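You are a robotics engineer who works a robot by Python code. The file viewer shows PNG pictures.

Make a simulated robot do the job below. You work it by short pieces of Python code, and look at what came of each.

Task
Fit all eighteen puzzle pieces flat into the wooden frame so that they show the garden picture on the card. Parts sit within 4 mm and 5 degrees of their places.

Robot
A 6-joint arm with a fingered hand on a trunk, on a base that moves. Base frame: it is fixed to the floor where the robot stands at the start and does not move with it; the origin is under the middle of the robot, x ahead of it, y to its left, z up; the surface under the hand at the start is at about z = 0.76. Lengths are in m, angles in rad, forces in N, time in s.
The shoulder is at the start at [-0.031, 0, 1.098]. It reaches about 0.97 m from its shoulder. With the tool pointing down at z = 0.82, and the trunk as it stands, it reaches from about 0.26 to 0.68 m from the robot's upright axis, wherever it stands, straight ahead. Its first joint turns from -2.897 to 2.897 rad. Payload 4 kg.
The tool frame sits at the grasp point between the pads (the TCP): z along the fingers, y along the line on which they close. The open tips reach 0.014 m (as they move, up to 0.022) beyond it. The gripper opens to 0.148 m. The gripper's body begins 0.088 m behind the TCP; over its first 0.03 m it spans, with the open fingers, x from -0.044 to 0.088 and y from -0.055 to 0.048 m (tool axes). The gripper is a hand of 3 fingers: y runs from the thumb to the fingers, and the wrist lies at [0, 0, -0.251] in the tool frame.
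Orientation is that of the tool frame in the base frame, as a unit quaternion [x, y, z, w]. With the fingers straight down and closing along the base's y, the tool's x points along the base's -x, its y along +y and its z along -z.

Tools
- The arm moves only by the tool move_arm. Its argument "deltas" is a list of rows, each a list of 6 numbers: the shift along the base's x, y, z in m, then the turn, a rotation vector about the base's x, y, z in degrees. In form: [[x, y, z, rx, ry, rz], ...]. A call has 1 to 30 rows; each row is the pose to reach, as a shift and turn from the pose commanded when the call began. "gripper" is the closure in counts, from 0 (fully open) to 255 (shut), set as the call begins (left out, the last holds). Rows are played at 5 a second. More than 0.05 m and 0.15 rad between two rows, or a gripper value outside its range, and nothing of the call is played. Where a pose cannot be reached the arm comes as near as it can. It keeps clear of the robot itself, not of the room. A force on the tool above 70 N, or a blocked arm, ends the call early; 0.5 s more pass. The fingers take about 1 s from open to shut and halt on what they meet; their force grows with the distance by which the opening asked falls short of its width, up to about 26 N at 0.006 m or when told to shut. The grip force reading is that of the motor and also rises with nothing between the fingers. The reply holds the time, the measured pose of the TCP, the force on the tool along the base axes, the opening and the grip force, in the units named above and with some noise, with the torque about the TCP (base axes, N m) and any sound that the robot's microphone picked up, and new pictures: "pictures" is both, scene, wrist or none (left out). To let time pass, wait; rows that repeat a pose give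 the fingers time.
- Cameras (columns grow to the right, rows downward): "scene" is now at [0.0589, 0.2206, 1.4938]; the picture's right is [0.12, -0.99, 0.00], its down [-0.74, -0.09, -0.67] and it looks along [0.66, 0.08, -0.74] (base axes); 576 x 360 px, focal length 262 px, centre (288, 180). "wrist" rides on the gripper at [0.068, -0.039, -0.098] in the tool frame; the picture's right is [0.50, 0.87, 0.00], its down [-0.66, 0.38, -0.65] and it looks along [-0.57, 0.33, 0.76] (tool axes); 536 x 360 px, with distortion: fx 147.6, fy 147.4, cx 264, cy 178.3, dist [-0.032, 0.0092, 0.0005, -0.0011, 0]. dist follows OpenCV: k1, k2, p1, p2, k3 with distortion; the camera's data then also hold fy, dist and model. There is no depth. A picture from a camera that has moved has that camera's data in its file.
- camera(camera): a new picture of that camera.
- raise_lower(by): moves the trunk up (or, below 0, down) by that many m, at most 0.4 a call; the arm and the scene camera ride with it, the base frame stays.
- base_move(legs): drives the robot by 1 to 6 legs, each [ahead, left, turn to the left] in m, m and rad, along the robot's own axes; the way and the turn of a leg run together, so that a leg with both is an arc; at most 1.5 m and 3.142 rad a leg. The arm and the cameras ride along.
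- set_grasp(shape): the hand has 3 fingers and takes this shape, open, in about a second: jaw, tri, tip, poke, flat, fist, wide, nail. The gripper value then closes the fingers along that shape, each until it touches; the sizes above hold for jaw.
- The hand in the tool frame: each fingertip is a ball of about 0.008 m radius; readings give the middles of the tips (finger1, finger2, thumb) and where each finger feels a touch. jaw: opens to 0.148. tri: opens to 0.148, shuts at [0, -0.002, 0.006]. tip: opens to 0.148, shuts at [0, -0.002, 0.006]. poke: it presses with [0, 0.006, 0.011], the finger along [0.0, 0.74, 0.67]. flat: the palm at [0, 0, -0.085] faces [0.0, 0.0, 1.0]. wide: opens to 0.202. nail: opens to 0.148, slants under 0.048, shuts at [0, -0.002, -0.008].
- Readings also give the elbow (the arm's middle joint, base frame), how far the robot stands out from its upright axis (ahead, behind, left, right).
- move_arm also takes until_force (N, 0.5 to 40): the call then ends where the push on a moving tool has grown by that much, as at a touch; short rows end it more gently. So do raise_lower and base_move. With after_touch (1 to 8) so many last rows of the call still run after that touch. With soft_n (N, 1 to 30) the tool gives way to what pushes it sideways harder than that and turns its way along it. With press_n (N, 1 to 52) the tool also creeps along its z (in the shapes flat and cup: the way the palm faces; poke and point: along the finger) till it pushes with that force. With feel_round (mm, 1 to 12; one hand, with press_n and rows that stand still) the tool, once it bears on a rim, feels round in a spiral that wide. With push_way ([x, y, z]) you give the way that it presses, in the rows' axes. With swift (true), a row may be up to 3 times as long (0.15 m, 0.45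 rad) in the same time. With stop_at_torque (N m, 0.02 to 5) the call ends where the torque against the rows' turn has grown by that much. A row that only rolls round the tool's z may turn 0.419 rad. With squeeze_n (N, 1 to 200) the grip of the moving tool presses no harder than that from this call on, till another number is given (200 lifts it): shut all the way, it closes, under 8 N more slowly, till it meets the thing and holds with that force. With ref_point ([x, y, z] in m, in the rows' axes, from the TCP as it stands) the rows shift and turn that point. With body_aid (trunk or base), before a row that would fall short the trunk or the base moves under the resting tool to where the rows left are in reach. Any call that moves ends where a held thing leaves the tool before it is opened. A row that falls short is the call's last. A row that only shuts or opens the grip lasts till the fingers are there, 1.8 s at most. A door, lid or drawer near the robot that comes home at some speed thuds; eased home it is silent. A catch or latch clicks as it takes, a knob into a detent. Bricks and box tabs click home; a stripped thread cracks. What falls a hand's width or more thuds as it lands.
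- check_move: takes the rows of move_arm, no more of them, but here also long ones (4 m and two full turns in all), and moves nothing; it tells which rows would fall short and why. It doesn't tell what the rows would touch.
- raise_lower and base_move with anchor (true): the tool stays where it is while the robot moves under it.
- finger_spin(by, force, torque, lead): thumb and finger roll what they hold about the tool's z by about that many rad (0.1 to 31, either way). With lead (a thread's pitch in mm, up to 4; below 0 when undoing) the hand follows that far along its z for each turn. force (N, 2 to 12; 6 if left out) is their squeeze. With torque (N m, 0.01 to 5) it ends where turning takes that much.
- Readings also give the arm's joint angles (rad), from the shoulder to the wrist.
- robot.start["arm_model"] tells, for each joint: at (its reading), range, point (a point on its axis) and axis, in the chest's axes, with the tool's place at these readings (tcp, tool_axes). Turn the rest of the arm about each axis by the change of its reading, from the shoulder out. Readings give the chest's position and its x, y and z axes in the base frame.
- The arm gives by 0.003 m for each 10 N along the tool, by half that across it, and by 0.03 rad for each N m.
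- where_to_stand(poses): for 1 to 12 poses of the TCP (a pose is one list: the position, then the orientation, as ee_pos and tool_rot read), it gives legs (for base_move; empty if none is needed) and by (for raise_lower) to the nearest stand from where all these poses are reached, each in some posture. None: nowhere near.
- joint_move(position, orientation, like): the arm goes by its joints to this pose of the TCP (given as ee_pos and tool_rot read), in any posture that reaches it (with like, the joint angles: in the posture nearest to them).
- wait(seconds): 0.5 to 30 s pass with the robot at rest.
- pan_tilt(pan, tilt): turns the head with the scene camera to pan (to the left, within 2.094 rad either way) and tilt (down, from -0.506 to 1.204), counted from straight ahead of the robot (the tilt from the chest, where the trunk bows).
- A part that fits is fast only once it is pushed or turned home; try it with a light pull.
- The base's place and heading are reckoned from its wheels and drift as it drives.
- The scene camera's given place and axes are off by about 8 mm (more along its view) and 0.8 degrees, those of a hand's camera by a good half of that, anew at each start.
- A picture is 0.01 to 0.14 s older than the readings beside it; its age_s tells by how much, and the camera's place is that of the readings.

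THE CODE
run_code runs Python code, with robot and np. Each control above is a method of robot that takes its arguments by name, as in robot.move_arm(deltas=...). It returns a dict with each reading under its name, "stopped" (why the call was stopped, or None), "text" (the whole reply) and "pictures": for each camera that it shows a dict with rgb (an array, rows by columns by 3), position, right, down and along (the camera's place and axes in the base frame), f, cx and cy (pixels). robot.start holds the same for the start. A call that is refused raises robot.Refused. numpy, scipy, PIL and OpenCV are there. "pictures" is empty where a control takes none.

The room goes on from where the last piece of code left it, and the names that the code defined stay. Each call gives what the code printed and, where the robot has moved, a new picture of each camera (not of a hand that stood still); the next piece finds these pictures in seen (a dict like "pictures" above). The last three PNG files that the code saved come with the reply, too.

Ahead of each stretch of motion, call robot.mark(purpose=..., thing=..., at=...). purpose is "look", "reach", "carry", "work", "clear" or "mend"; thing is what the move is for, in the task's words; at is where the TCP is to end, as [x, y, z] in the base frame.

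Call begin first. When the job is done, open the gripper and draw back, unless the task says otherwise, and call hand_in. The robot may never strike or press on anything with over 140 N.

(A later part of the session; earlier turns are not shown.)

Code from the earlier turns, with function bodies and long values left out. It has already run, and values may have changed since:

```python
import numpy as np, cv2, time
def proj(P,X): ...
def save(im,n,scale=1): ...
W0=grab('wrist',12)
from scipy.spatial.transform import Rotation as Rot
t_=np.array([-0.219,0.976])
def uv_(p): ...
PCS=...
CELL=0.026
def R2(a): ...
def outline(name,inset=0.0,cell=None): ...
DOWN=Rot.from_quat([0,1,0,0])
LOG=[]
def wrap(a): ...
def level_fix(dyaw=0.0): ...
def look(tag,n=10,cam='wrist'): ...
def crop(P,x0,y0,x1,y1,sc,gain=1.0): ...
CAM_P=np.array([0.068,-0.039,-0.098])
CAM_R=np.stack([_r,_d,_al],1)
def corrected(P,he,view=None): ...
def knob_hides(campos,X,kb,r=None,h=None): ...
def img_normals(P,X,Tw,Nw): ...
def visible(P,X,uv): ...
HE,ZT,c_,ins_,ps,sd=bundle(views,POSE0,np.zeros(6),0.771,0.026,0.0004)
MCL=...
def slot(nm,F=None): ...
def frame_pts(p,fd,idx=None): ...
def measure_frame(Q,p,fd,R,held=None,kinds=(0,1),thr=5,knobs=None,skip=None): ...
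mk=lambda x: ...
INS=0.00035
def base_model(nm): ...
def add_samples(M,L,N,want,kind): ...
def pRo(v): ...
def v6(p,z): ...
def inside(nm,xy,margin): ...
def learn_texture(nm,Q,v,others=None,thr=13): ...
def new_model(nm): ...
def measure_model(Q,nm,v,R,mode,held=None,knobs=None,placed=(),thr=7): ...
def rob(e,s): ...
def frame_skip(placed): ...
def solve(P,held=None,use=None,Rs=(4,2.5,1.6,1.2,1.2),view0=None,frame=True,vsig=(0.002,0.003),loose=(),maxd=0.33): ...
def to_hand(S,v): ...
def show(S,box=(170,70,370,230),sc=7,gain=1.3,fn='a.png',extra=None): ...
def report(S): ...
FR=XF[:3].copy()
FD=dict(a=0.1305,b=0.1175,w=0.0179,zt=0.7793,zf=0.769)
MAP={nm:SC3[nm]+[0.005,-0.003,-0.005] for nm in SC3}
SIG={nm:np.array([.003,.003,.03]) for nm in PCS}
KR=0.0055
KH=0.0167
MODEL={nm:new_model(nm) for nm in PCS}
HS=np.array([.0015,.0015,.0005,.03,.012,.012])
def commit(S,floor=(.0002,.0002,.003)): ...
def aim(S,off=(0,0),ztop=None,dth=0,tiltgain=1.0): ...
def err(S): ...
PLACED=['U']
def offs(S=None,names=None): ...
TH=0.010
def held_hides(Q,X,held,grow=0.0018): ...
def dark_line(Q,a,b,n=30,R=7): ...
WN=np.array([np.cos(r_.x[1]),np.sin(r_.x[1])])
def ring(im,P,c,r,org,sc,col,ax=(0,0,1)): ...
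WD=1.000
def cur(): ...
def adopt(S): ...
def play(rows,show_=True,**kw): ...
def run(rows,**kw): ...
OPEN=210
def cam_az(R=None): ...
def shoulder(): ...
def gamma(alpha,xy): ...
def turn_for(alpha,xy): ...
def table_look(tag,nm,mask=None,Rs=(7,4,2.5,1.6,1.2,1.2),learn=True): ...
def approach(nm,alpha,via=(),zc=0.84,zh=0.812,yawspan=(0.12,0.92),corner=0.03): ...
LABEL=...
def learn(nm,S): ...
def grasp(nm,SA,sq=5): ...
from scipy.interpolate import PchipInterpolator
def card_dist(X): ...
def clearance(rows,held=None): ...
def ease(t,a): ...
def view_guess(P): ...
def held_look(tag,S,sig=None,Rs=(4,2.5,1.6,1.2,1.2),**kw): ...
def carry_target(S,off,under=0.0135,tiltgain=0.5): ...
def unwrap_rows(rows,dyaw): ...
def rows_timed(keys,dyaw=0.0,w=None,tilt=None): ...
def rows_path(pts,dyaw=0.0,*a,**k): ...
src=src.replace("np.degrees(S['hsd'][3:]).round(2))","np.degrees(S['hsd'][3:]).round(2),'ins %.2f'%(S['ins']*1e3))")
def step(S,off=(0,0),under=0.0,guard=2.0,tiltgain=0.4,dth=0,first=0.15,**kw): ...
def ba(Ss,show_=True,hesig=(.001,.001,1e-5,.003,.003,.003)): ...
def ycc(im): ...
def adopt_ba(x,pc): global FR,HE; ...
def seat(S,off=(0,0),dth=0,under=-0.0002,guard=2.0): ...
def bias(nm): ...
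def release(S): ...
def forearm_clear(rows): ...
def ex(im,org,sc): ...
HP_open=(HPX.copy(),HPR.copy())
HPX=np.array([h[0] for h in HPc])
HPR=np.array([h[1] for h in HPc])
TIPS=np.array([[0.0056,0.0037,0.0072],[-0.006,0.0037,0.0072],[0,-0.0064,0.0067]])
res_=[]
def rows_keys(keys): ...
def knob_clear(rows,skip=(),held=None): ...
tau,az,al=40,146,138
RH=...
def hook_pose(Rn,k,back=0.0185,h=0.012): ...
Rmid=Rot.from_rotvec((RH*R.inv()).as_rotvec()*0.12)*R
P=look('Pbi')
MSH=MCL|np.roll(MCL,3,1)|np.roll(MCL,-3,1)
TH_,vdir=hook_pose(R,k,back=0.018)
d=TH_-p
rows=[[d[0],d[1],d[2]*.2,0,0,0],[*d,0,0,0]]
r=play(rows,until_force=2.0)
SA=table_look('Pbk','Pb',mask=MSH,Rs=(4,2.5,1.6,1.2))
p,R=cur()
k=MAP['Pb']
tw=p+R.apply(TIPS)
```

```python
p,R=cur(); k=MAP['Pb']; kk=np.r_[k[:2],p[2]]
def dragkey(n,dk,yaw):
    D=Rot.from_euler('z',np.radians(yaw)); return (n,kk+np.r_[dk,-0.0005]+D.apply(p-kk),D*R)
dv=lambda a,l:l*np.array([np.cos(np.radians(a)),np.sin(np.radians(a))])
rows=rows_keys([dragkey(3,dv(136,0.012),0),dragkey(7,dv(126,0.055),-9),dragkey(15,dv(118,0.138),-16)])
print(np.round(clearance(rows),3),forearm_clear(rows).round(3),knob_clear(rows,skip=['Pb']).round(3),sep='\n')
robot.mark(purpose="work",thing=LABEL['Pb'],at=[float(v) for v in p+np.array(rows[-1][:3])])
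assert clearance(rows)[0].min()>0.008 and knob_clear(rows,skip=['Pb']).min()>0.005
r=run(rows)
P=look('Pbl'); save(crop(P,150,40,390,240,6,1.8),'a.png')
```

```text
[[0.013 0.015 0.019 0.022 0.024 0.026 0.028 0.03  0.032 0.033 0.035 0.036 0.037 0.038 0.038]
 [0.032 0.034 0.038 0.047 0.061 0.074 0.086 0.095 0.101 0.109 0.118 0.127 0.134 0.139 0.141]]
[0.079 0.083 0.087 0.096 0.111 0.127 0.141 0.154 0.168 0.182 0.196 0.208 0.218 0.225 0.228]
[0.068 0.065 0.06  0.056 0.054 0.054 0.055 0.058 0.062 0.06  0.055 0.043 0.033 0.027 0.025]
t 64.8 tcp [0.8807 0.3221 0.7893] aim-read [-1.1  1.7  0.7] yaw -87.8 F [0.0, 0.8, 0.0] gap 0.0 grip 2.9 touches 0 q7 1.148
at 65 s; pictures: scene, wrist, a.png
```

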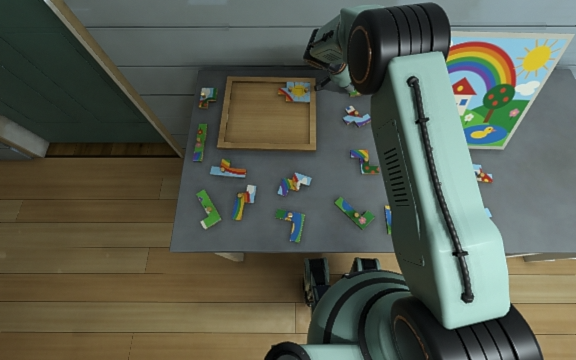

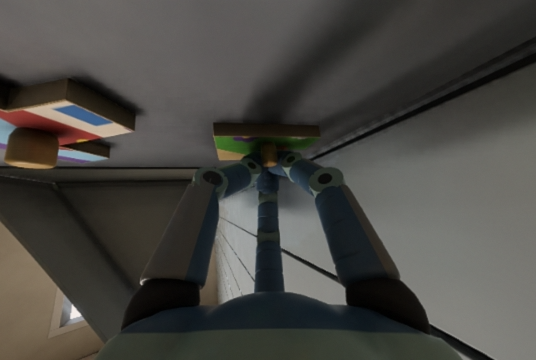

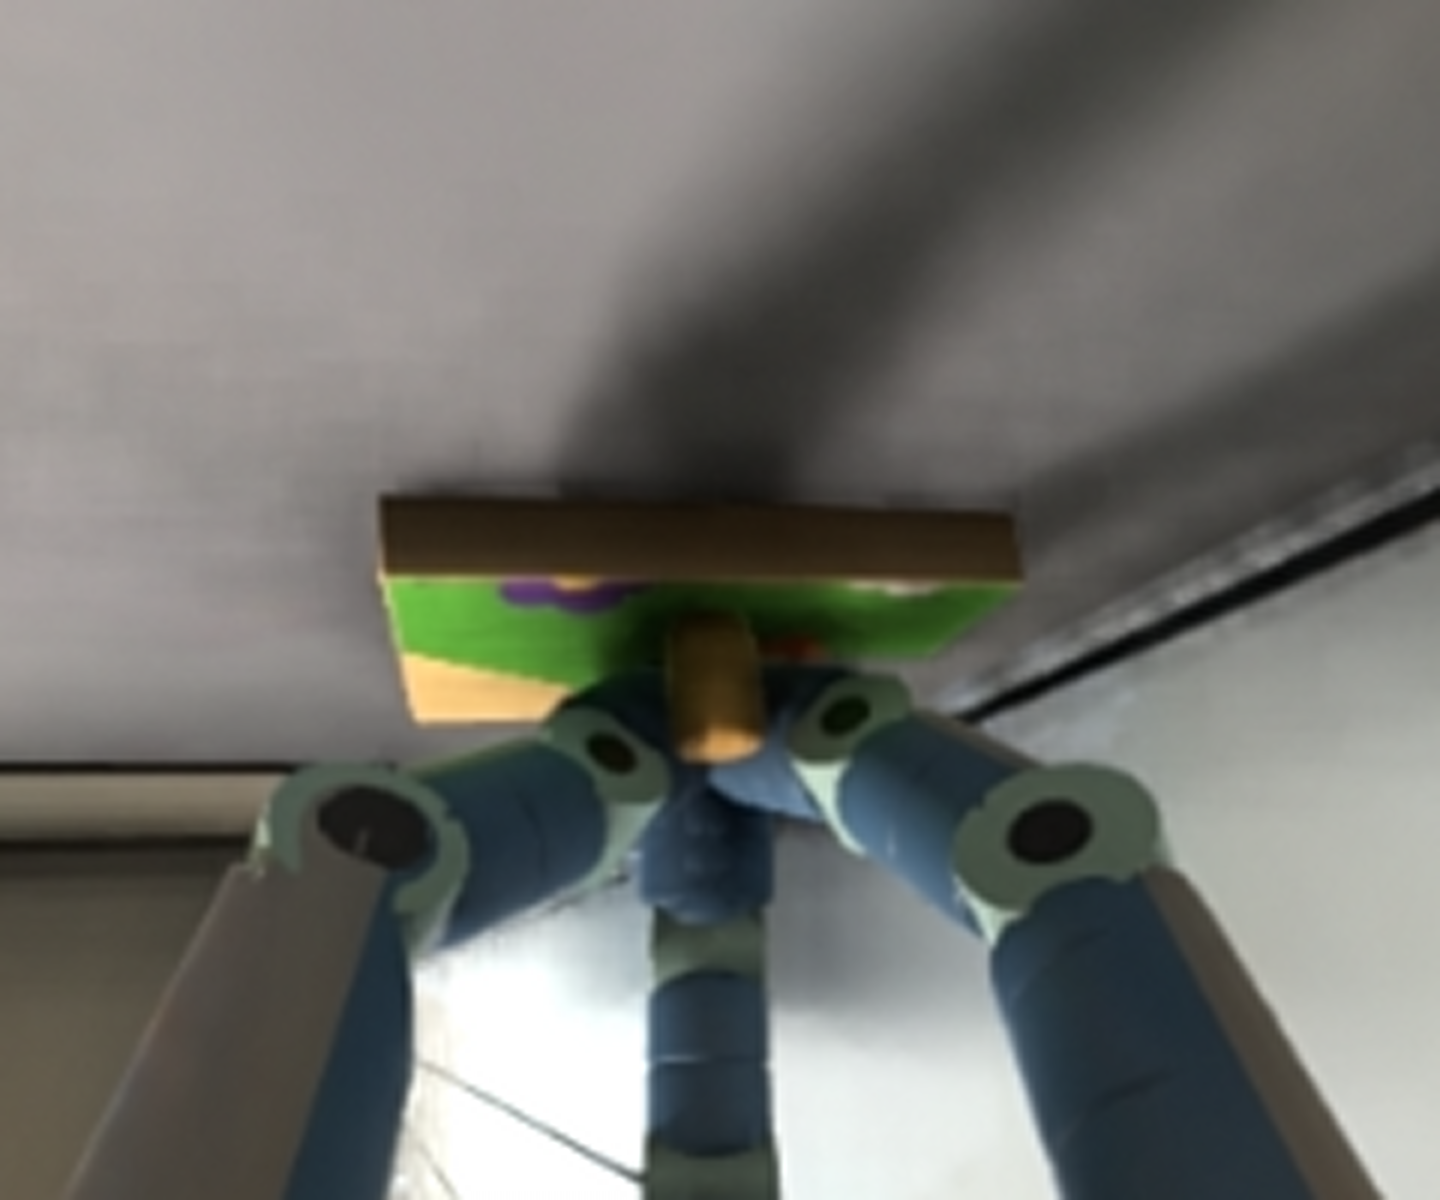

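```python
p,R=cur(); tw=p+R.apply(TIPS); m=(tw[0]+tw[2])/2; e=(tw[0]-tw[2])[:2]; v=np.array([-e[1],e[0]])/np.linalg.norm(e); v*=np.sign(v@t_)
MAP['Pb']=np.r_[m[:2]+0.0135*v,np.radians(-59)]; SIG['Pb']=np.array([.004,.004,.08]); MODEL['Pb']=new_model('Pb')
SA=table_look('Pbm','Pb',mask=MSH,Rs=(6,4,2.5,1.6,1.2)); print(uv_(MAP['Pb'][:2]),WD-MAP['Pb'][:2]@WN)
show(SA,(190,100,350,190),7,gain=1.8)
HPX,HPR=HP_open
FP=[]
for a_ in np.radians([30,150,270]):
    for t in np.linspace(0,1,5): FP.append(([(0.021+t*0.016)*np.cos(a_),(0.021+t*0.016)*np.sin(a_),0.006-t*0.016],0.0095+t*0.001))
HPX=np.r_[HPX,[f[0] for f in FP]]; HPR=np.r_[HPR,[f[1] for f in FP]]
def vis_sigma(nm,phi):
    """expected error (mm) at the held piece's farthest corner when the camera is at phi in the piece's axes"""
    R=Rot.from_euler('z',np.radians(phi+150))*DOWN; Rm=R.as_matrix(); Rc=Rm@CAM_R
    Q=corrected(dict(W0,position=Rm@CAM_P+[0,0,0.016],right=Rc[:,0],down=Rc[:,1],along=Rc[:,2],mask=MCL),HE); M=MODEL[nm]; k=M['kind']==0; X=M['L'][k]
    uv,nr,sc=img_normals(Q,X,M['T'][k],M['N'][k]); ok=visible(Q,X,uv)&~knob_hides(Q['position'],X,[[0,0,0]]); X=X[ok]; nr=nr[ok]; uv=uv[ok]; J=[]
    for j in range(6):
        v=np.zeros(6); v[j]=1e-5; Rp,o=pRo(v); J.append(((proj(Q,X@Rp.T+o)-uv)*nr).sum(1)/1e-5)
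    J=np.array(J).T/0.8; Cv=np.linalg.inv(J.T@J+np.diag(1/np.array([.001,.001,.0005,.03,.01,.01])**2)); c=outline(nm)
    return max(np.sqrt(np.trace(G@Cv@G.T)) for G in[np.array([[1,0,0,-y,0,0],[0,1,0,x,0,0]]) for x,y in c])*1e3
def hand_gaps(xy,z,alpha,skip,placed):
    X=np.r_[xy,z]+(Rot.from_euler('z',np.radians(alpha+150))*DOWN).apply(HPX)
    K=np.array([np.r_[slot(n)[:2],FD['zf']+TH+KH] if n in placed else np.r_[MAP[n][:2],ZT+KH] for n in MAP if n!=skip])
    dr=np.maximum(np.linalg.norm(X[:,None,:2]-K[None,:,:2],axis=2)-KR,0); dz=np.maximum(X[:,None,2]-K[None,:,2],0)
    return (WD-X[:,:2]@WN-HPR).min(),(card_dist(X)-HPR).min(),(np.hypot(dr,dz)-HPR[:,None]).min()
def options(nm,placed):
    k=MAP[nm]; sl=slot(nm); out=[]
    for al in range(-180,180,5):
        al2=al+np.degrees(sl[2]-k[2]); g1=gamma(np.radians(al),k); g2=gamma(np.radians(al2),sl)
        if not(-42<g1<280 and -42<g2<280): continue
        a=hand_gaps(k[:2],ZT+0.016,al,nm,placed); b=hand_gaps(sl[:2],FD['zf']+TH+0.016,al2,nm,placed)
        if min(a[0],b[0])<0.011 or min(a[1],b[1])<0.025 or min(a[2],b[2])<0.004: continue
        be=lambda q:np.degrees(np.arctan2(*(q[:2]-shoulder()[:2])[::-1]))
        out.append(dict(al=al,A1=g1+be(k),A2=g2+be(sl),sig=vis_sigma(nm,al-np.degrees(k[2])),knob=min(a[2],b[2]),wall=min(a[0],b[0])))
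    return out
for nm in('Pb','V'):
    print(nm,[(o['al'],int(o['A2']-o['A1']),round(o['sig'],2)) for o in options(nm,PLACED) if o['al']%10==0])
```

```text
view [0.1 1.4 0.4 0.8 0.4 0.1] +- [0.4 0.5 0.3 2.2 2.1 2.6] {'Fb': (93, 107, 0.15), 'Pb': (89, 89, 0.11), 'FR': (0, 0, 0)}
Pb at [0.8742 0.3357] -69.0 knob in tool [ 19.4 -11.6   5.7]
[0.55677296 0.13618362] 0.07477422288847413
Pb [(-140, -10, np.float64(0.35)), (-130, -10, np.float64(0.34)), (-120, -10, np.float64(0.31)), (-110, -10, np.float64(0.3)), (-100, -10, np.float64(0.34)), (-90, -10, np.float64(0.4)), (-80, -10, np.float64(0.36)), (100, -10, np.float64(0.44)), (110, -10, np.float64(0.53)), (120, -10, np.float64(0.6)), (130, -10, np.float64(0.52)), (140, -10, np.float64(0.41)), (150, -10, np.float64(0.37)), (160, -10, np.float64(0.4))]
V [(-180, -79, np.float64(0.36)), (-170, -79, np.float64(0.31)), (-160, -79, np.float64(0.25)), (-150, -79, np.float64(0.22)), (-140, -79, np.float64(0.23)), (-130, -79, np.float64(0.26)), (-120, -79, np.float64(0.25)), (-110, -79, np.float64(0.27)), (-100, -79, np.float64(0.26)), (-90, -79, np.float64(0.28)), (-80, -79, np.float64(0.29)), (-70, -79, np.float64(0.37)), (-60, -79, np.float64(0.39)), (-50, -79, np.float64(0.39)), (-40, -79, np.float64(0.41)), (-30, -79, np.float64(0.4)), (20, 280, np.float64(0.61)), (30, 280, np.float64(0.47)), (80, -79, np.float64(0.43)), (90, -79, np.float64(0.74)), (100, -79, np.float64(0.96)), (110, -79, np.float64(0.36)), (120, -79, np.float64(0.29)), (130, -79, np.float64(0.28)), (140, -79, np.float64(0.28)), (150, -79, np.float64(0.27)), (160, -79, np.float64(0.3)), (170, -79, np.float64(0.31))]
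at 65 s; pictures: a.png
```

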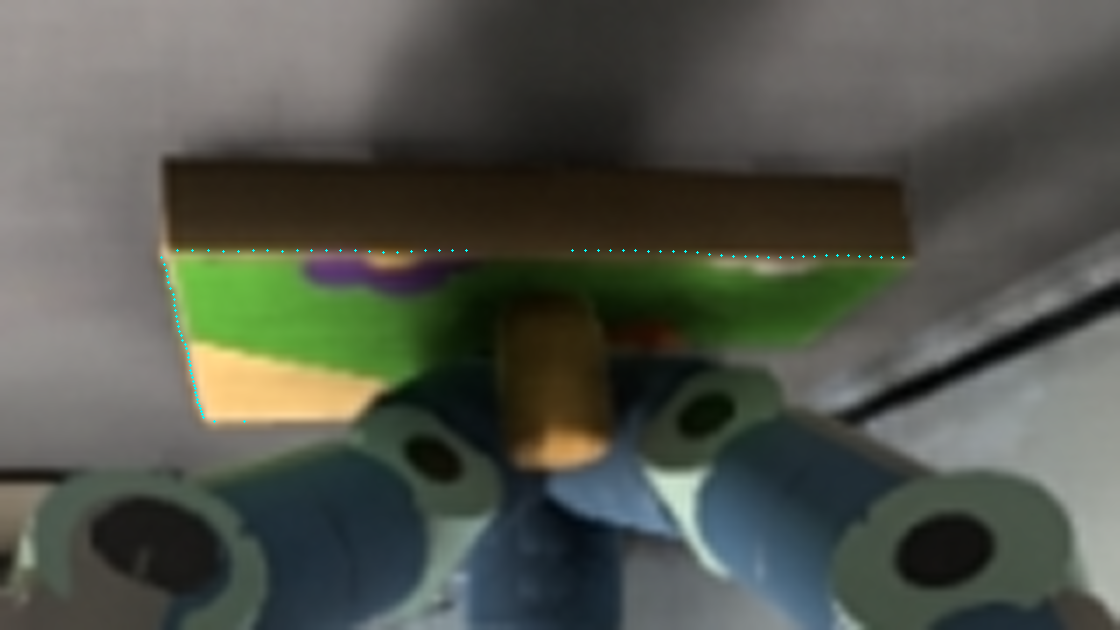

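```python
old=src[src.index("    if mode=='table': want[out]-="):src.index("    off,m=find_edges(Q['rgb'],uv[i],nr[i],R,want,tw=0.8)")]
src=src.replace(old,"""    if out.any():
        if R<2: want[out]=(sampc(Q['rgb'],uv[i]+nr[i]*1.6)-sampc(Q['rgb'],uv[i]-nr[i]*1.6)+1e-3)[out]
        else:
            face=((X[i]-Q['position'])*Nw[i]).sum(1)>0.012
            back=np.where(face[:,None],np.array([85,62,35.]),np.array([110,105,100.]) if mode=='table' else np.array([150,108,60.]))
            want[out]=(want-back)[out]
"""); exec(src)
p,R=cur(); k=MAP['Pb']
robot.mark(purpose="reach",thing=LABEL['Pb'],at=[float(k[0]),float(k[1]),0.7875])
run([[*(-v*0.002),0.008,0,0,0],[*(-v*0.003),0.022,0,0,0]])
p,R=cur(); Rv=Rot.from_euler('z',np.radians(150+150))*DOWN; Rm=Rot.from_rotvec((Rv*R.inv()).as_rotvec()*0.45)*R
rows=rows_keys([(4,[k[0]-0.004,k[1]-0.004,0.826],Rm),(9,[k[0],k[1],0.818],Rv),(10,[k[0],k[1],0.812],Rv)])
print(np.round(clearance(rows),3).min(1),forearm_clear(rows).min(),knob_clear(rows).round(3))
assert clearance(rows)[0].min()>0.008 and knob_clear(rows).min()>0.005
r=run(rows,gripper=OPEN); print(r['fingertips'])
SA=table_look('Pbh','Pb'); show(SA,(170,70,370,230),7,gain=1.6)
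```

```text
t 65.6 tcp [0.8816 0.3199 0.8121] aim-read [ 0.9  1.  -0.5] yaw -87.8 F [0.0, 0.1, 0.0] gap 0.0 grip 5.0 touches 0 q7 1.117 
[0.019 0.078] 0.1212573150747667 [0.011 0.012 0.015 0.019 0.021 0.022 0.022 0.021 0.019 0.014]
t 68.2 tcp [0.8722 0.3349 0.8115] aim-read [2.  0.8 0.5] yaw -59.9 F [-0.6, -0.4, -0.3] gap 0.0271 grip 0.0 touches 0 q7 -0.311 
[[0.0183, 0.0113, 0.006], [-0.018, 0.01, 0.006], [0.0002, -0.0207, 0.0064]]
view [ 1.1  0.2 -0.5 -1.3  5.1 -0.3] +- [0.2 0.2 0.2 1.6 1.6 1.3] {'Fb': (131, 138, 0.17), 'Pb': (105, 108, 0.11), 'FR': (28, 28, 0.05)}
Pb at [0.8738 0.3351] -68.9 knob in tool [-0.1  0.8 40.1]
at 68 s; pictures: scene, wrist, a.png
```

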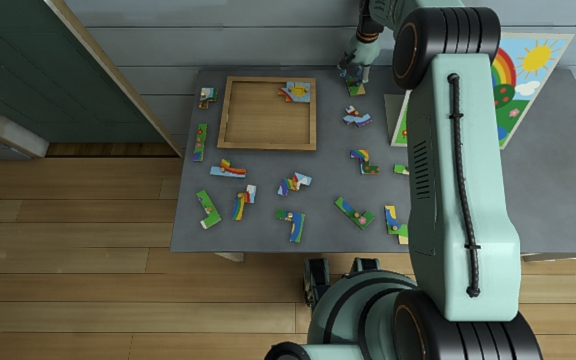

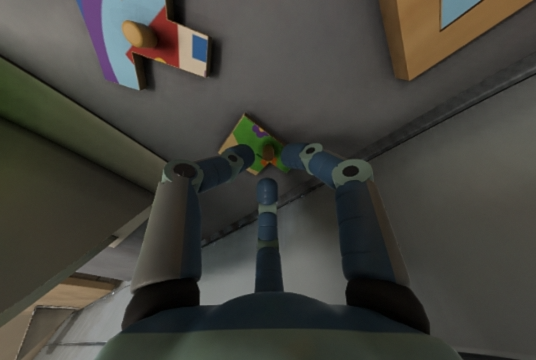

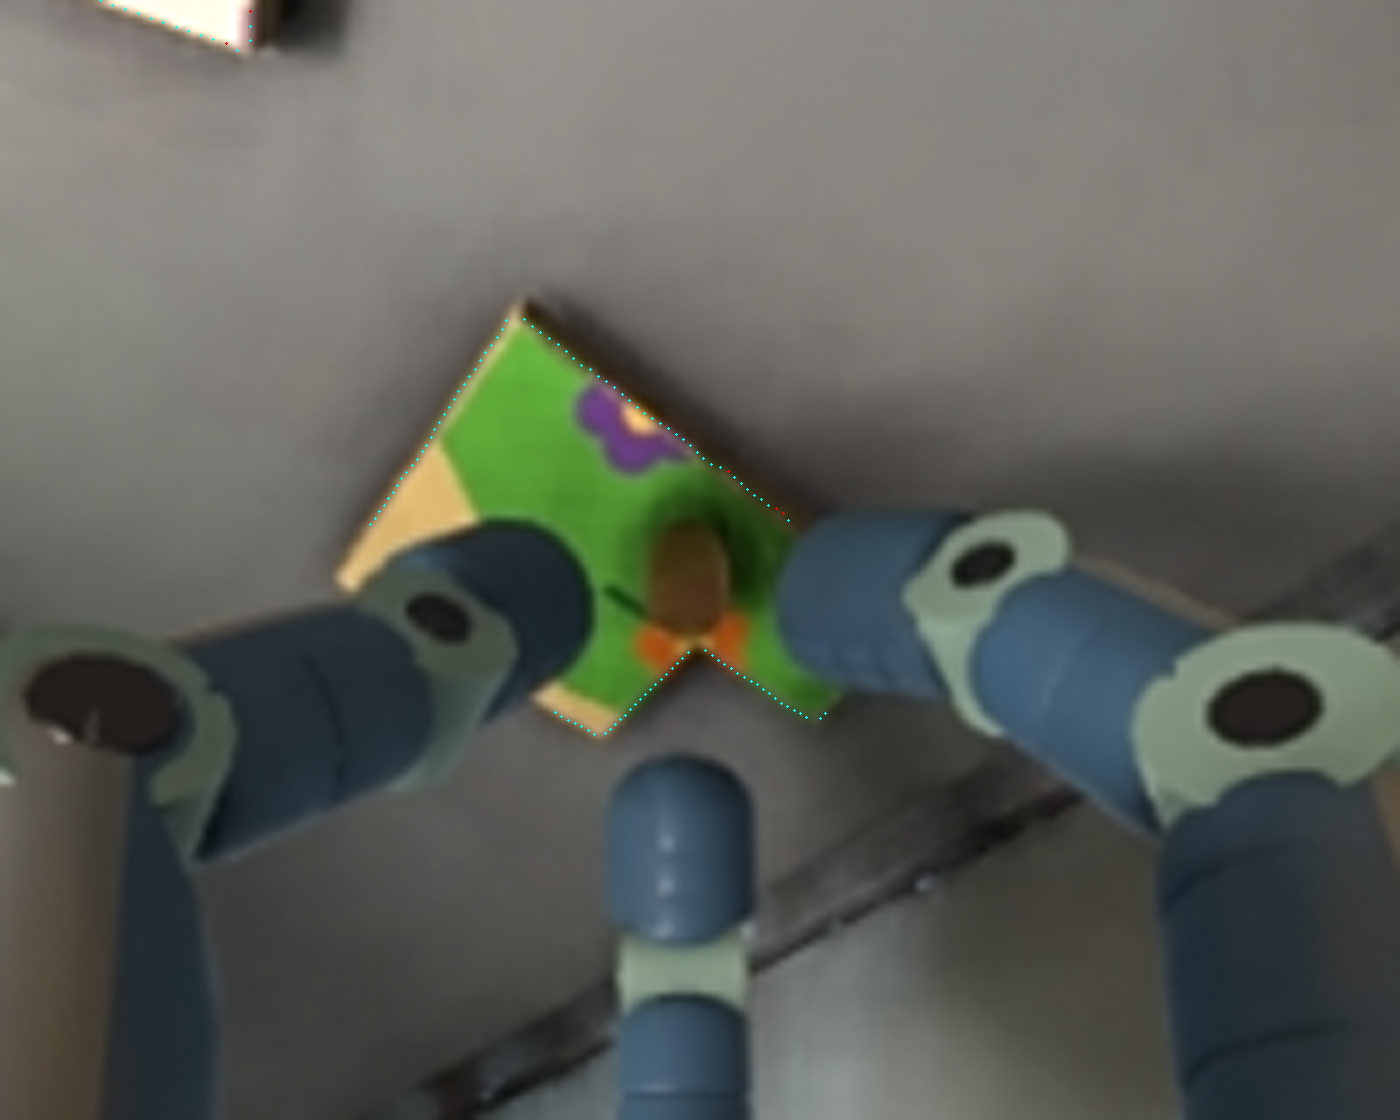

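```python
GC=np.array([0.0003,-0.0002,0.0158])
def grasp(nm,SA,sq=5):
    p,R=cur(); d=np.r_[MAP[nm][:2],ZT]-R.apply(GC)-p; tf=np.degrees(level_fix())*0.7
    assert np.linalg.norm(d[:2])<0.007,d
    play([[d[0],d[1],d[2]*.35,*tf],[d[0],d[1],d[2]*.8,*tf],[*d,*tf]])
    SB=table_look(nm+'g',nm,Rs=(4,2.5,1.6,1.2,1.2))
    kt=SB['Rt'].inv().apply(np.r_[MAP[nm][:2],ZT]-SB['tcp'])
    assert np.linalg.norm(kt[:2]-GC[:2])<0.003 and 0.0142<kt[2]<0.0185,kt
    print('learned',learn(nm,SB),learn(nm,SA))
    return close(nm,SB,sq)
def close(nm,SB,sq=5):
    r=play([[0,0,0,0,0,0]],gripper=255,squeeze_n=sq)
    P=look(nm+'c'); P['mask']=MCL; P['epoch']={n:int(n in PLACED) for n in PCS}
    S=solve(P,held=(nm,SB['inhand'],HS*[1,1,.6,1,.6,.6]),view0=view_guess(P),vsig=(.0004,.001),Rs=(2.5,1.6,1.2,1.2)); S['raw']=P; P['S']=S; report(S); adopt(S)
    assert 0.004<r['finger_gap']<0.013 and r['grip_force']>3 and len(r['touch'])==3
    return S
def cell_centres(nm,e):
    cells,k,_=PCS[nm]; c=np.array(cells,float); nom=np.stack([c[:,1]-4.5,4-c[:,0]],-1)*CELL; L=np.stack([c[:,1]-k[1],k[0]-c[:,0]],-1)*CELL
    e=np.asarray(e); return nom+e[...,None,:2]+e[...,None,2:3]*np.stack([-L[:,1],L[:,0]],-1)
def dev(n,q=None):
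    q=MAP[n] if q is None else q; sl=slot(n); return np.r_[R2(-sl[2])@(q[:2]-sl[:2]),wrap(q[2]-sl[2])]
def gaps(nm,e,detail=False):
    c=cell_centres(nm,e); g={'wall':np.minimum(FD['a']-np.abs(c[...,0]),FD['b']-np.abs(c[...,1])).min(-1)-CELL/2+INS-np.abs(np.asarray(e)[...,2])*CELL/2}
    for n in PLACED:
        if n==nm: continue
        dn=dev(n); o=cell_centres(n,dn); g[n]=np.abs(c[...,:,None,:]-o).max(-1).min((-1,-2))-CELL+2*INS-np.abs(np.asarray(e)[...,2]-dn[2])*CELL/2
    if detail: return {n:round(float(v)*1e3,2) for n,v in g.items() if v<0.005}
    return np.min(list(g.values()),0)
def targets(nm):
    b=bias(nm); G=np.stack(np.meshgrid(np.arange(-25,26)*1e-4,np.arange(-25,26)*1e-4,np.radians(np.arange(-.6,.61,.1)),indexing='ij'),-1).reshape(-1,3); g=gaps(nm,G)
    dist=np.linalg.norm(G[:,:2]-b,axis=1)+np.abs(G[:,2])*0.05
    entry=G[np.argmax(np.minimum(g,0.0014)-0.12*dist)]; final=G[np.argmax(np.minimum(g,0.0003)*3-dist)]
    print(nm,'entry',(entry*[1e3,1e3,57.3]).round(2),gaps(nm,entry,True),'final',(final*[1e3,1e3,57.3]).round(2),gaps(nm,final,True))
    return entry,final
def carry(S,via=(),zc=0.842,yawspan=(0.1,0.92),corner=0.035):
    nm=S['hname']; entry,final=targets(nm); end,dy,tilt=carry_target(S,entry[:2]); p,R=cur()
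    rows=rows_path([[p[0],p[1],zc]]+[list(v) for v in via]+[[end[0],end[1],zc+0.004],end],dy,yawspan,tilt,vmax=0.045,wmax=0.145,corner=corner,nmin=8)
    w,c=clearance(rows,S); kc=knob_clear(rows,[nm],S); print('rows',len(rows),'turn %.0f'%np.degrees(dy),'wall %.3f card %.3f forearm %.3f knobs %.4f'%(w.min(),c.min(),forearm_clear(rows).min(),kc.min()))
    assert w.min()>0.008 and c.min()>0.02 and kc.min()>0.002,(w.round(3),c.round(3),kc.round(3))
    robot.mark(purpose="carry",thing=LABEL[nm],at=[float(end[0]),float(end[1]),0.795])
    run(rows); S=held_look(nm+'1',S); commit(S); offs(S,[n for n in PLACED if n in S['stat']]); print('gaps now',gaps(nm,S['err'],True)); return S
SG=grasp('Pb',SA)
S=carry(SG); show(S,(130,50,410,250),6,gain=1.3)
```

```text
t 69.0 tcp [0.8742 0.3342 0.7881] aim-read [ 0.1  0.9 -1.4] yaw -59.9 F [1.0, 0.9, -0.5] gap 0.0271 grip 0.0 touches 0 q7 -0.321 
view [ 0.3  0.  -0.6 -1.9  4.7  0. ] +- [0.2 0.2 0.1 1.3 1.4 1.3] {'Fb': (115, 129, 0.16), 'Pb': (84, 86, 0.11), 'FR': (20, 20, 0.05)}
Pb at [0.8737 0.3351] -68.8 knob in tool [ 1.1 -0.3 16.6]
learned 19 23
t 70.3 tcp [0.8741 0.3342 0.7884] aim-read [ 0.4  0.  -0.9] yaw -59.9 F [-0.2, 0.9, 0.0] gap 0.008 grip 5.1 touches 3 q7 -0.321 ['mean force: [0.13, 0.15, -0.06]']
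view [ 0.3  0.  -0.7 -1.9  5.1  0.3] +- [0.2 0.1 0.1 0.8 0.9 0.8] {'Pb': (101, 111, 0.12), 'Fb': (107, 129, 0.17), 'FR': (21, 21, 0.07)}
held [  0.41  -1.05 -16.42] [-9.82  0.08  0.01] +- [0.2  0.1  0.25] [0.19 0.29 0.27] ins -0.06
Pb entry [-0.3  0.1 -0. ] {'wall': 1.39} final [-0.3 -0.7 -0. ] {'wall': 0.59}
rows 14 turn -10 wall 0.019 card 0.073 forearm 0.114 knobs 0.0216
t 73.6 tcp [0.6262 0.6331 0.8084] aim-read [-0.  -2.5  0.4] yaw -70.0 F [0.4, 0.0, 0.1] gap 0.0087 grip 4.7 touches 3 q7 0.545 
view [-0.7 -0.5 -0.  -3.5  0.3 -1.1] +- [0.  0.  0.1 0.6 0.4 0.4] {'Pb': (95, 112, 0.12), 'I': (39, 39, 0.03), 'W': (171, 199, 0.19), 'Na': (24, 26, 0.14), 'Ya': (64, 78, 0.16), 'X': (78, 111, 0.18), 'Pa': (141, 161, 0.16), 'U': (3, 13, 0.44), 'FR': (306, 361, 0.17)}
held [  0.08  -1.02 -15.91] [-9.61  0.68  0.65] +- [0.23 0.12 0.33] [0.18 0.36 0.39] ins -0.02
Pb off its place: X -2.72 Y -0.25 mm, turn 0.11 deg, underside 13.57 mm over the floor, tilt 0.67 -0.55 deg
  U X 0.85 Y 0.13 turn 0.01 ((3, 13, 0.44), array([0.27, 0.46, 0.29]))
  X X 0.10 Y 0.85 turn -0.17 ((78, 111, 0.18), array([0.21, 0.23, 0.27]))
gaps now {'wall': 1.02}
at 74 s; pictures: scene, wrist, a.png
```

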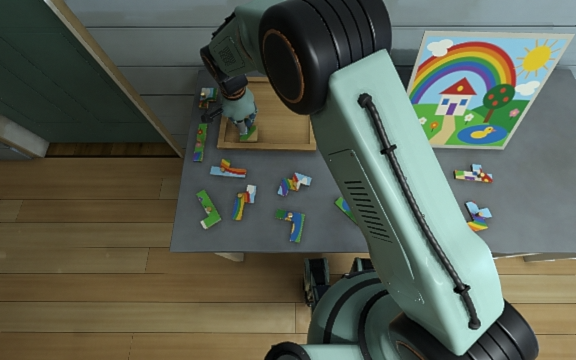

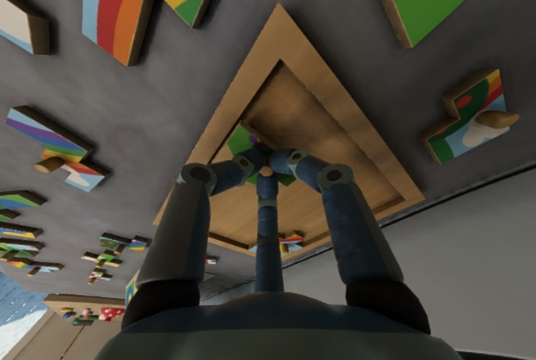

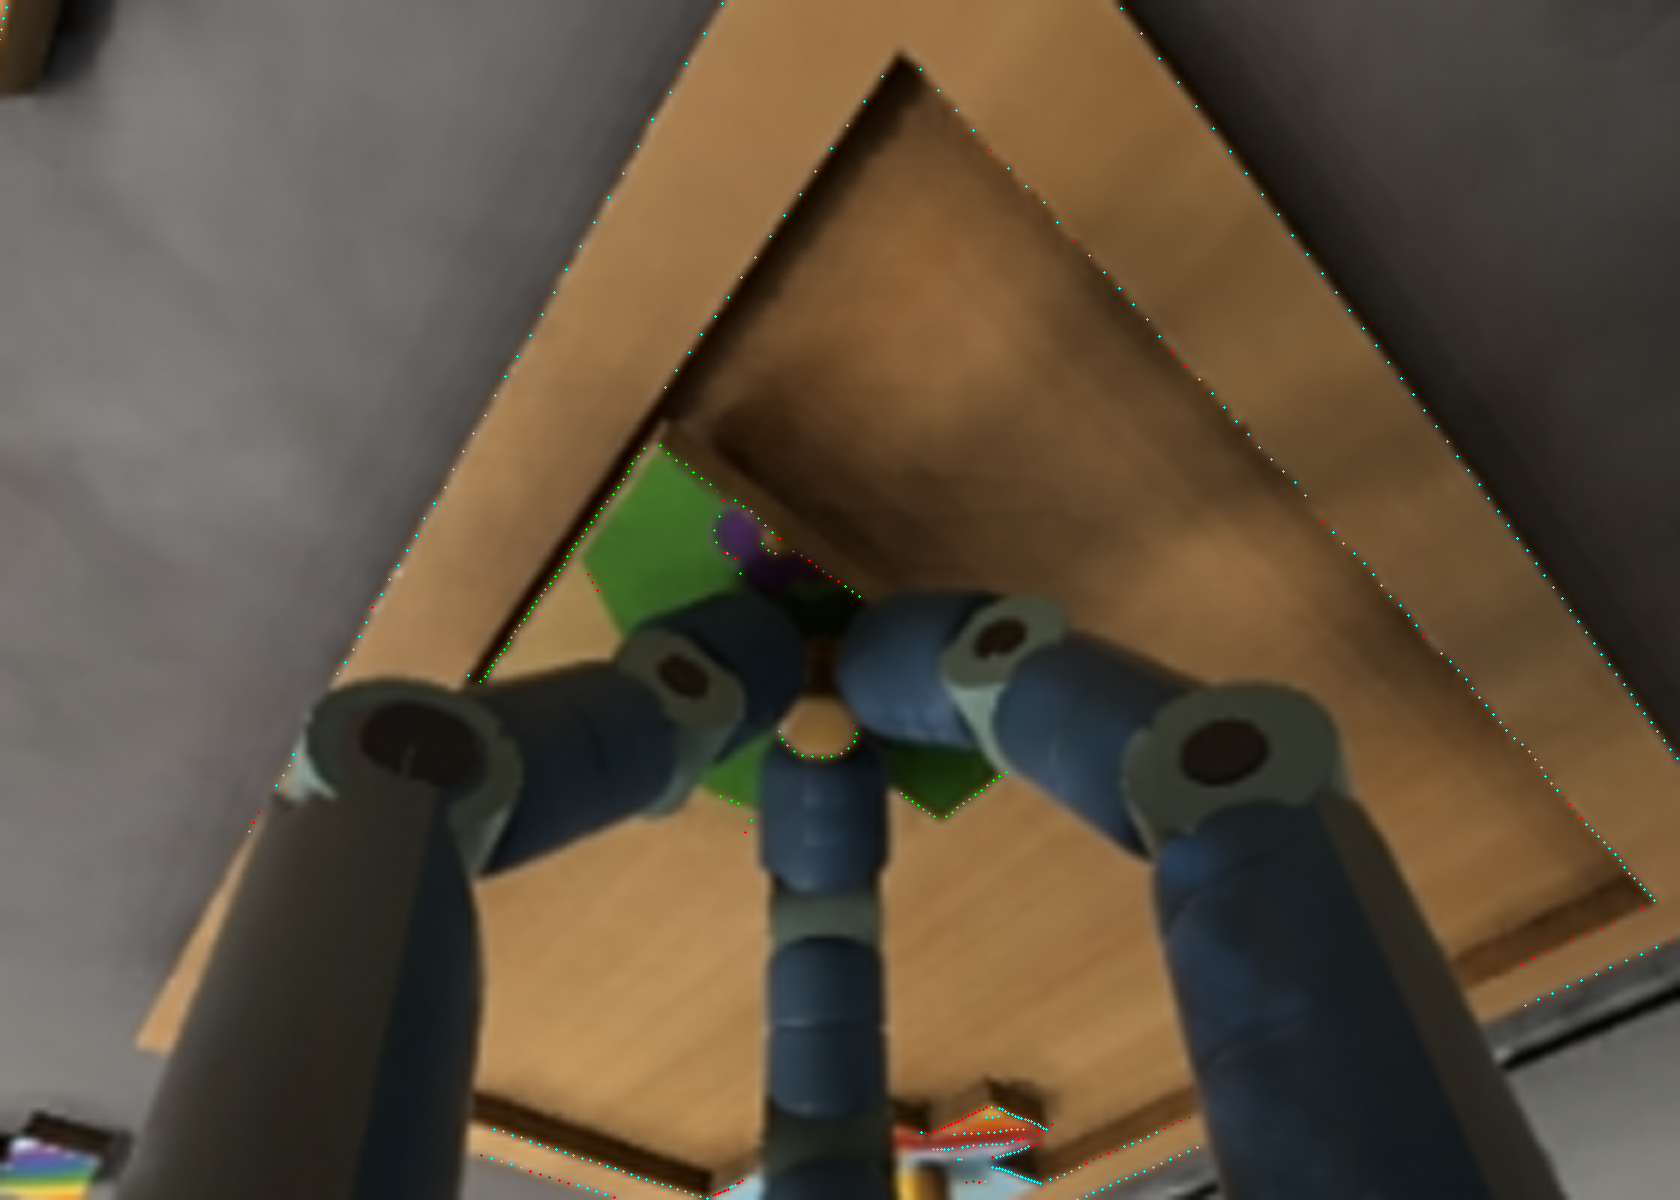

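```python
def with_intr(P,k):
    Q=dict(P); Q['f']=147.6*(1+k[0]); Q['fy']=147.4*(1+k[0]+k[1]); Q['cx']=264+k[2]*100; Q['cy']=178.3+k[3]*100; Q['dist']=np.array([-0.032+k[4],0.0092+k[5],0.0005,-0.0011,0]); return Q
INTR=np.zeros(6)
def ba(Ss,hesig=(.001,.001,1e-5,.003,.003,.003),isig=(.003,.001,.005,.005,.003,.001),skip=()):
    ep=lambda S,n:S['raw'].get('epoch',{}).get(n,int(S['zz'][n]>0.775))
    use=lambda S:[m for m in S['Ms'] if m[0]=='frame' or (m[0]=='piece' and m[1] not in skip)]
    init={(m[1],ep(S,m[1])):S['pieces'][m[1]] for S in Ss for m in use(S) if m[0]=='piece'}; keys=sorted(init); kx={k:20+3*i for i,k in enumerate(keys)}
    x0=np.r_[HE,FR,FD['a'],FD['b'],FD['w'],FD['zt'],FD['zf'],INTR,np.concatenate([init[k] for k in keys]),np.concatenate([S['view'] for S in Ss])]; o=20+3*len(keys)
    def part(x,j):
        S=Ss[j]; fd=dict(a=x[9],b=x[10],w=x[11],zt=x[12],zf=x[13]); out=[]; Q=with_intr(corrected(S['raw'],x[:6],x[o+6*j:o+6*j+6]),x[14:20])
        for kind,n,a,i,tg,nr in use(S):
            if kind=='frame': X=frame_pts(x[6:9],fd,i)
            else:
                a=kx[n,ep(S,n)]; L=MODEL[n]['L'][i]; X=np.c_[L[:,:2]@R2(x[a+2]).T+x[a:a+2],L[:,2]+(x[13]+TH if S['zz'][n]>0.775 else ZT)]
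            out.append(((proj(Q,X)-tg)*nr).sum(1))
        return np.concatenate(out)
    def prior(x):
        v=x[o:].reshape(-1,6); return np.r_[(x[:6]-HE)/hesig,(v[:,:3]/0.001).ravel(),(v[:,3:]/0.002).ravel(),(x[9]-x[10]-0.013)/0.0005,(x[13]-FD['zf'])/0.002,x[14:20]/isig]
    x=x0.copy(); I_=np.eye(len(x))
    for it in range(10):
        H=np.zeros((len(x),len(x))); g=np.zeros(len(x)); es=[]
        for j,S in enumerate(Ss):
            idx=list(range(20))+[kx[m[1],ep(S,m[1])]+k for m in use(S) if m[0]=='piece' for k in range(3)]+list(range(o+6*j,o+6*j+6))
            e=part(x,j); es.append(e); J=np.stack([(part(x+I_[k]*1e-6,j)-e)/1e-6 for k in idx],1); w=1/(1+(e/(1.0 if it<2 else 0.25))**2)/0.16
            H[np.ix_(idx,idx)]+=J.T@(J*w[:,None]); g[idx]+=J.T@(w*e)
        e=prior(x); J=np.stack([(prior(x+d*1e-6)-e)/1e-6 for d in I_],1); H+=J.T@J+I_*1e2; g+=J.T@e
        x=x-np.linalg.solve(H,g)
    sd=np.sqrt(np.diag(np.linalg.inv(H)))
    print('he',(x[:6]*1e3).round(2),(sd[:6]*1e3).round(2),'intr',(x[14:20]*1e3).round(2),(sd[14:20]*1e3).round(2)); print('frame',x[6:9].round(5),'a,b,w,zt,zf',(x[9:14]*1e3).round(2),(sd[9:14]*1e3).round(2),'med',[float(np.median(np.abs(e)).round(3)) for e in es],'view rms',(x[o:].reshape(-1,6).std(0)*1e3).round(1))
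    return x,{k:(x[a:a+3],sd[a:a+3]) for k,a in kx.items()},o
tags={P['tag']:P for P in LOG}
Ss=[tags[t]['S'] for t in('U9','U10','U13','Xh','Xg','X1','Xr','Pb1')]
xa,pca,oa=ba(Ss,isig=np.full(6,1e-6),skip=['Pb']); xb,pcb,ob=ba(Ss,skip=['Pb'])
```

```text
he [-2.04 -1.15  0.1  -6.23 -7.79  8.15] [0.42 0.43 0.01 0.71 1.62 1.83] intr [ 0. -0. -0. -0. -0. -0.] [0. 0. 0. 0. 0. 0.]
frame [ 0.71377  0.57979 -1.39328] a,b,w,zt,zf [130.67 117.93  18.06 778.75 768.84] [0.09 0.07 0.02 0.07 0.09] med [0.095, 0.069, 0.083, 0.07, 0.075, 0.081, 0.094, 0.17] view rms [0.6 0.7 0.7 1.1 0.7 0.8]
he [-2.15 -1.87  0.1  -6.66 -8.    8.33] [0.47 0.45 0.01 1.56 1.62 1.83] intr [ 3.68 -0.46 -7.44 -1.6  -0.44  0.13] [1.65 0.91 0.79 2.21 0.44 0.12]
frame [ 0.71381  0.5796  -1.39224] a,b,w,zt,zf [130.51 117.54  18.03 778.73 768.81] [0.1  0.08 0.02 0.07 0.1 ] med [0.088, 0.065, 0.086, 0.072, 0.071, 0.082, 0.089, 0.129] view rms [0.5 0.8 0.6 1.2 0.9 0.7]
at 74 s; pictures: none, as the robot has not moved
```

```python
_corr0=corrected
def corrected(P,he,view=None):
    Q=_corr0(P,he,view); return with_intr(Q,INTR) if 'dist' in Q else Q
def adopt_ba(x,pcs):
    global HE,FR,INTR
    HE=x[:6].copy(); FR=x[6:9].copy(); INTR=x[14:20].copy(); FD.update(a=0.1305,b=0.1175,w=0.018,zt=x[12],zf=x[13])
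    for (n,e),(q,sd) in pcs.items():
        if e==int(n in PLACED) and sd[:2].max()<0.001: MAP[n]=q.copy()
adopt_ba(xb,pcb)
for n in MAP:
    if n not in PLACED: SIG[n]=np.maximum(SIG[n],[.001,.001,.01])
_commit0=commit
def commit(S):
    for n,q in S['pieces'].items():
        if n in S['stat'] and S['stat'][n][0]>=25 and S['stat'][n][0]>0.65*S['stat'][n][1]:
            MAP[n]=q.copy(); SIG[n]=np.maximum(np.minimum(SIG[n],S['psd'][n]*2),(.00025,.00025,.004) if n in PLACED else (.001,.001,.008))
P=LOG[-1]; S=solve(P,held=('Pb',S['held']+[0,0,0,0,0,0],np.array([.002,.002,.0004,.03,.01,.01])),view0=xb[-6:]); S['raw']=P; P['S']=S; report(S); S['err']=err(S); adopt(S); offs()
def insert(S,under=0.003):
    nm=S['hname']; entry,final=targets(nm)
    r=step(S,entry[:2],under,dth=entry[2]); S=held_look(nm+'2',S); commit(S); print('gaps now',gaps(nm,S['err'],True)); S['under']=S['hw'][2]-TH-FD['zf']; return S
def finish(S):
    nm=S['hname']; entry,final=targets(nm)
    seat(S,final[:2],final[2]); S=held_look(nm+'3',S); commit(S); print('gaps now',gaps(nm,S['err'],True)); S['under']=S['hw'][2]-TH-FD['zf']; S['miss']=S['err']-final; return S
S=insert(S)
if S['under']<0.005: S=finish(S)
show(S,(170,70,370,230),8,gain=1.3)
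```

```text
view [-0.3 -0.1  0.  -2.5  1.9 -0.5] +- [0.  0.  0.1 0.4 0.5 0.4] {'Pb': (94, 112, 0.1), 'I': (39, 39, 0.03), 'W': (188, 199, 0.15), 'Na': (23, 26, 0.16), 'Ya': (72, 78, 0.17), 'X': (80, 111, 0.24), 'Pa': (154, 163, 0.12), 'U': (14, 14, 0.09), 'FR': (339, 362, 0.1)}
held [  0.01  -0.92 -15.75] [-9.52  0.97  0.85] +- [0.2  0.11 0.29] [0.18 0.32 0.36] ins 0.03
Pb off its place: X -3.02 Y 0.17 mm, turn 0.21 deg, underside 13.88 mm over the floor, tilt 1.00 -0.66 deg
  U X 0.72 Y -0.09 turn 0.16 
  X X -0.06 Y 0.57 turn -0.06 
Pb entry [-0.3  0.6 -0. ] {'wall': 1.45} final [-0.3 -0.5 -0. ] {'wall': 0.35}
cmd [  0.99  -2.5  -10.89] [-0.4   0.27 -0.21]
t 74.6 tcp [0.6275 0.6299 0.7989] aim-read [-0.5  0.7 -1.4] yaw -70.5 F [0.5, -0.6, -0.7] gap 0.0087 grip 4.6 touches 3 q7 0.546 
view [-0.   0.6 -1.8 -0.1  2.3  1.8] +- [0.  0.  0.1 0.5 0.5 0.4] {'Pb': (106, 117, 0.1), 'I': (28, 28, 0.05), 'W': (167, 173, 0.17), 'Ya': (49, 61, 0.13), 'X': (85, 113, 0.24), 'Pa': (112, 120, 0.12), 'U': (12, 12, 0.05), 'FR': (331, 371, 0.1)}
held [  0.06  -0.74 -15.91] [-9.59  1.33  0.89] +- [0.22 0.12 0.32] [0.17 0.32 0.31] ins 0.12
Pb off its place: X -0.11 Y 1.23 mm, turn -0.19 deg, underside 2.42 mm over the floor, tilt 0.89 -0.70 deg
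gaps now {'wall': 1.95}
Pb entry [-0.3  0.6 -0. ] {'wall': 1.45} final [-0.3 -0.5 -0. ] {'wall': 0.35}
cmd [-1.74 -0.11 -2.62] [0.   0.   0.19]
t 75.8 tcp [0.626  0.6294 0.7967] aim-read [0. 0. 0.] yaw -70.5 F [-0.2, 0.3, 0.0] gap 0.0092 grip 5.0 touches 3 q7 0.55 ["stopped in row 2: the force on the tool changed by as much as was asked; the commanded pose now lies on the row's line, as far along as the tool got"]
view [-0.4  0.5 -1.1 -1.9  0.5  1.9] +- [0.  0.  0.1 0.5 0.5 0.4] {'Pb': (86, 121, 0.19), 'I': (30, 30, 0.07), 'W': (158, 174, 0.15), 'Na': (6, 9, 0.3), 'Ya': (54, 65, 0.2), 'X': (85, 116, 0.19), 'Pa': (113, 119, 0.13), 'U': (12, 12, 0.27), 'FR': (318, 354, 0.09)}
held [  0.47  -0.37 -16.35] [-9.35  0.54  0.47] +- [0.23 0.13 0.33] [0.23 0.34 0.31] ins 0.23
Pb off its place: X 0.46 Y -0.30 mm, turn 0.05 deg, underside 0.45 mm over the floor, tilt 0.26 -0.10 deg
gaps now {'wall': 0.54}
at 76 s; pictures: scene, wrist, a.png
```

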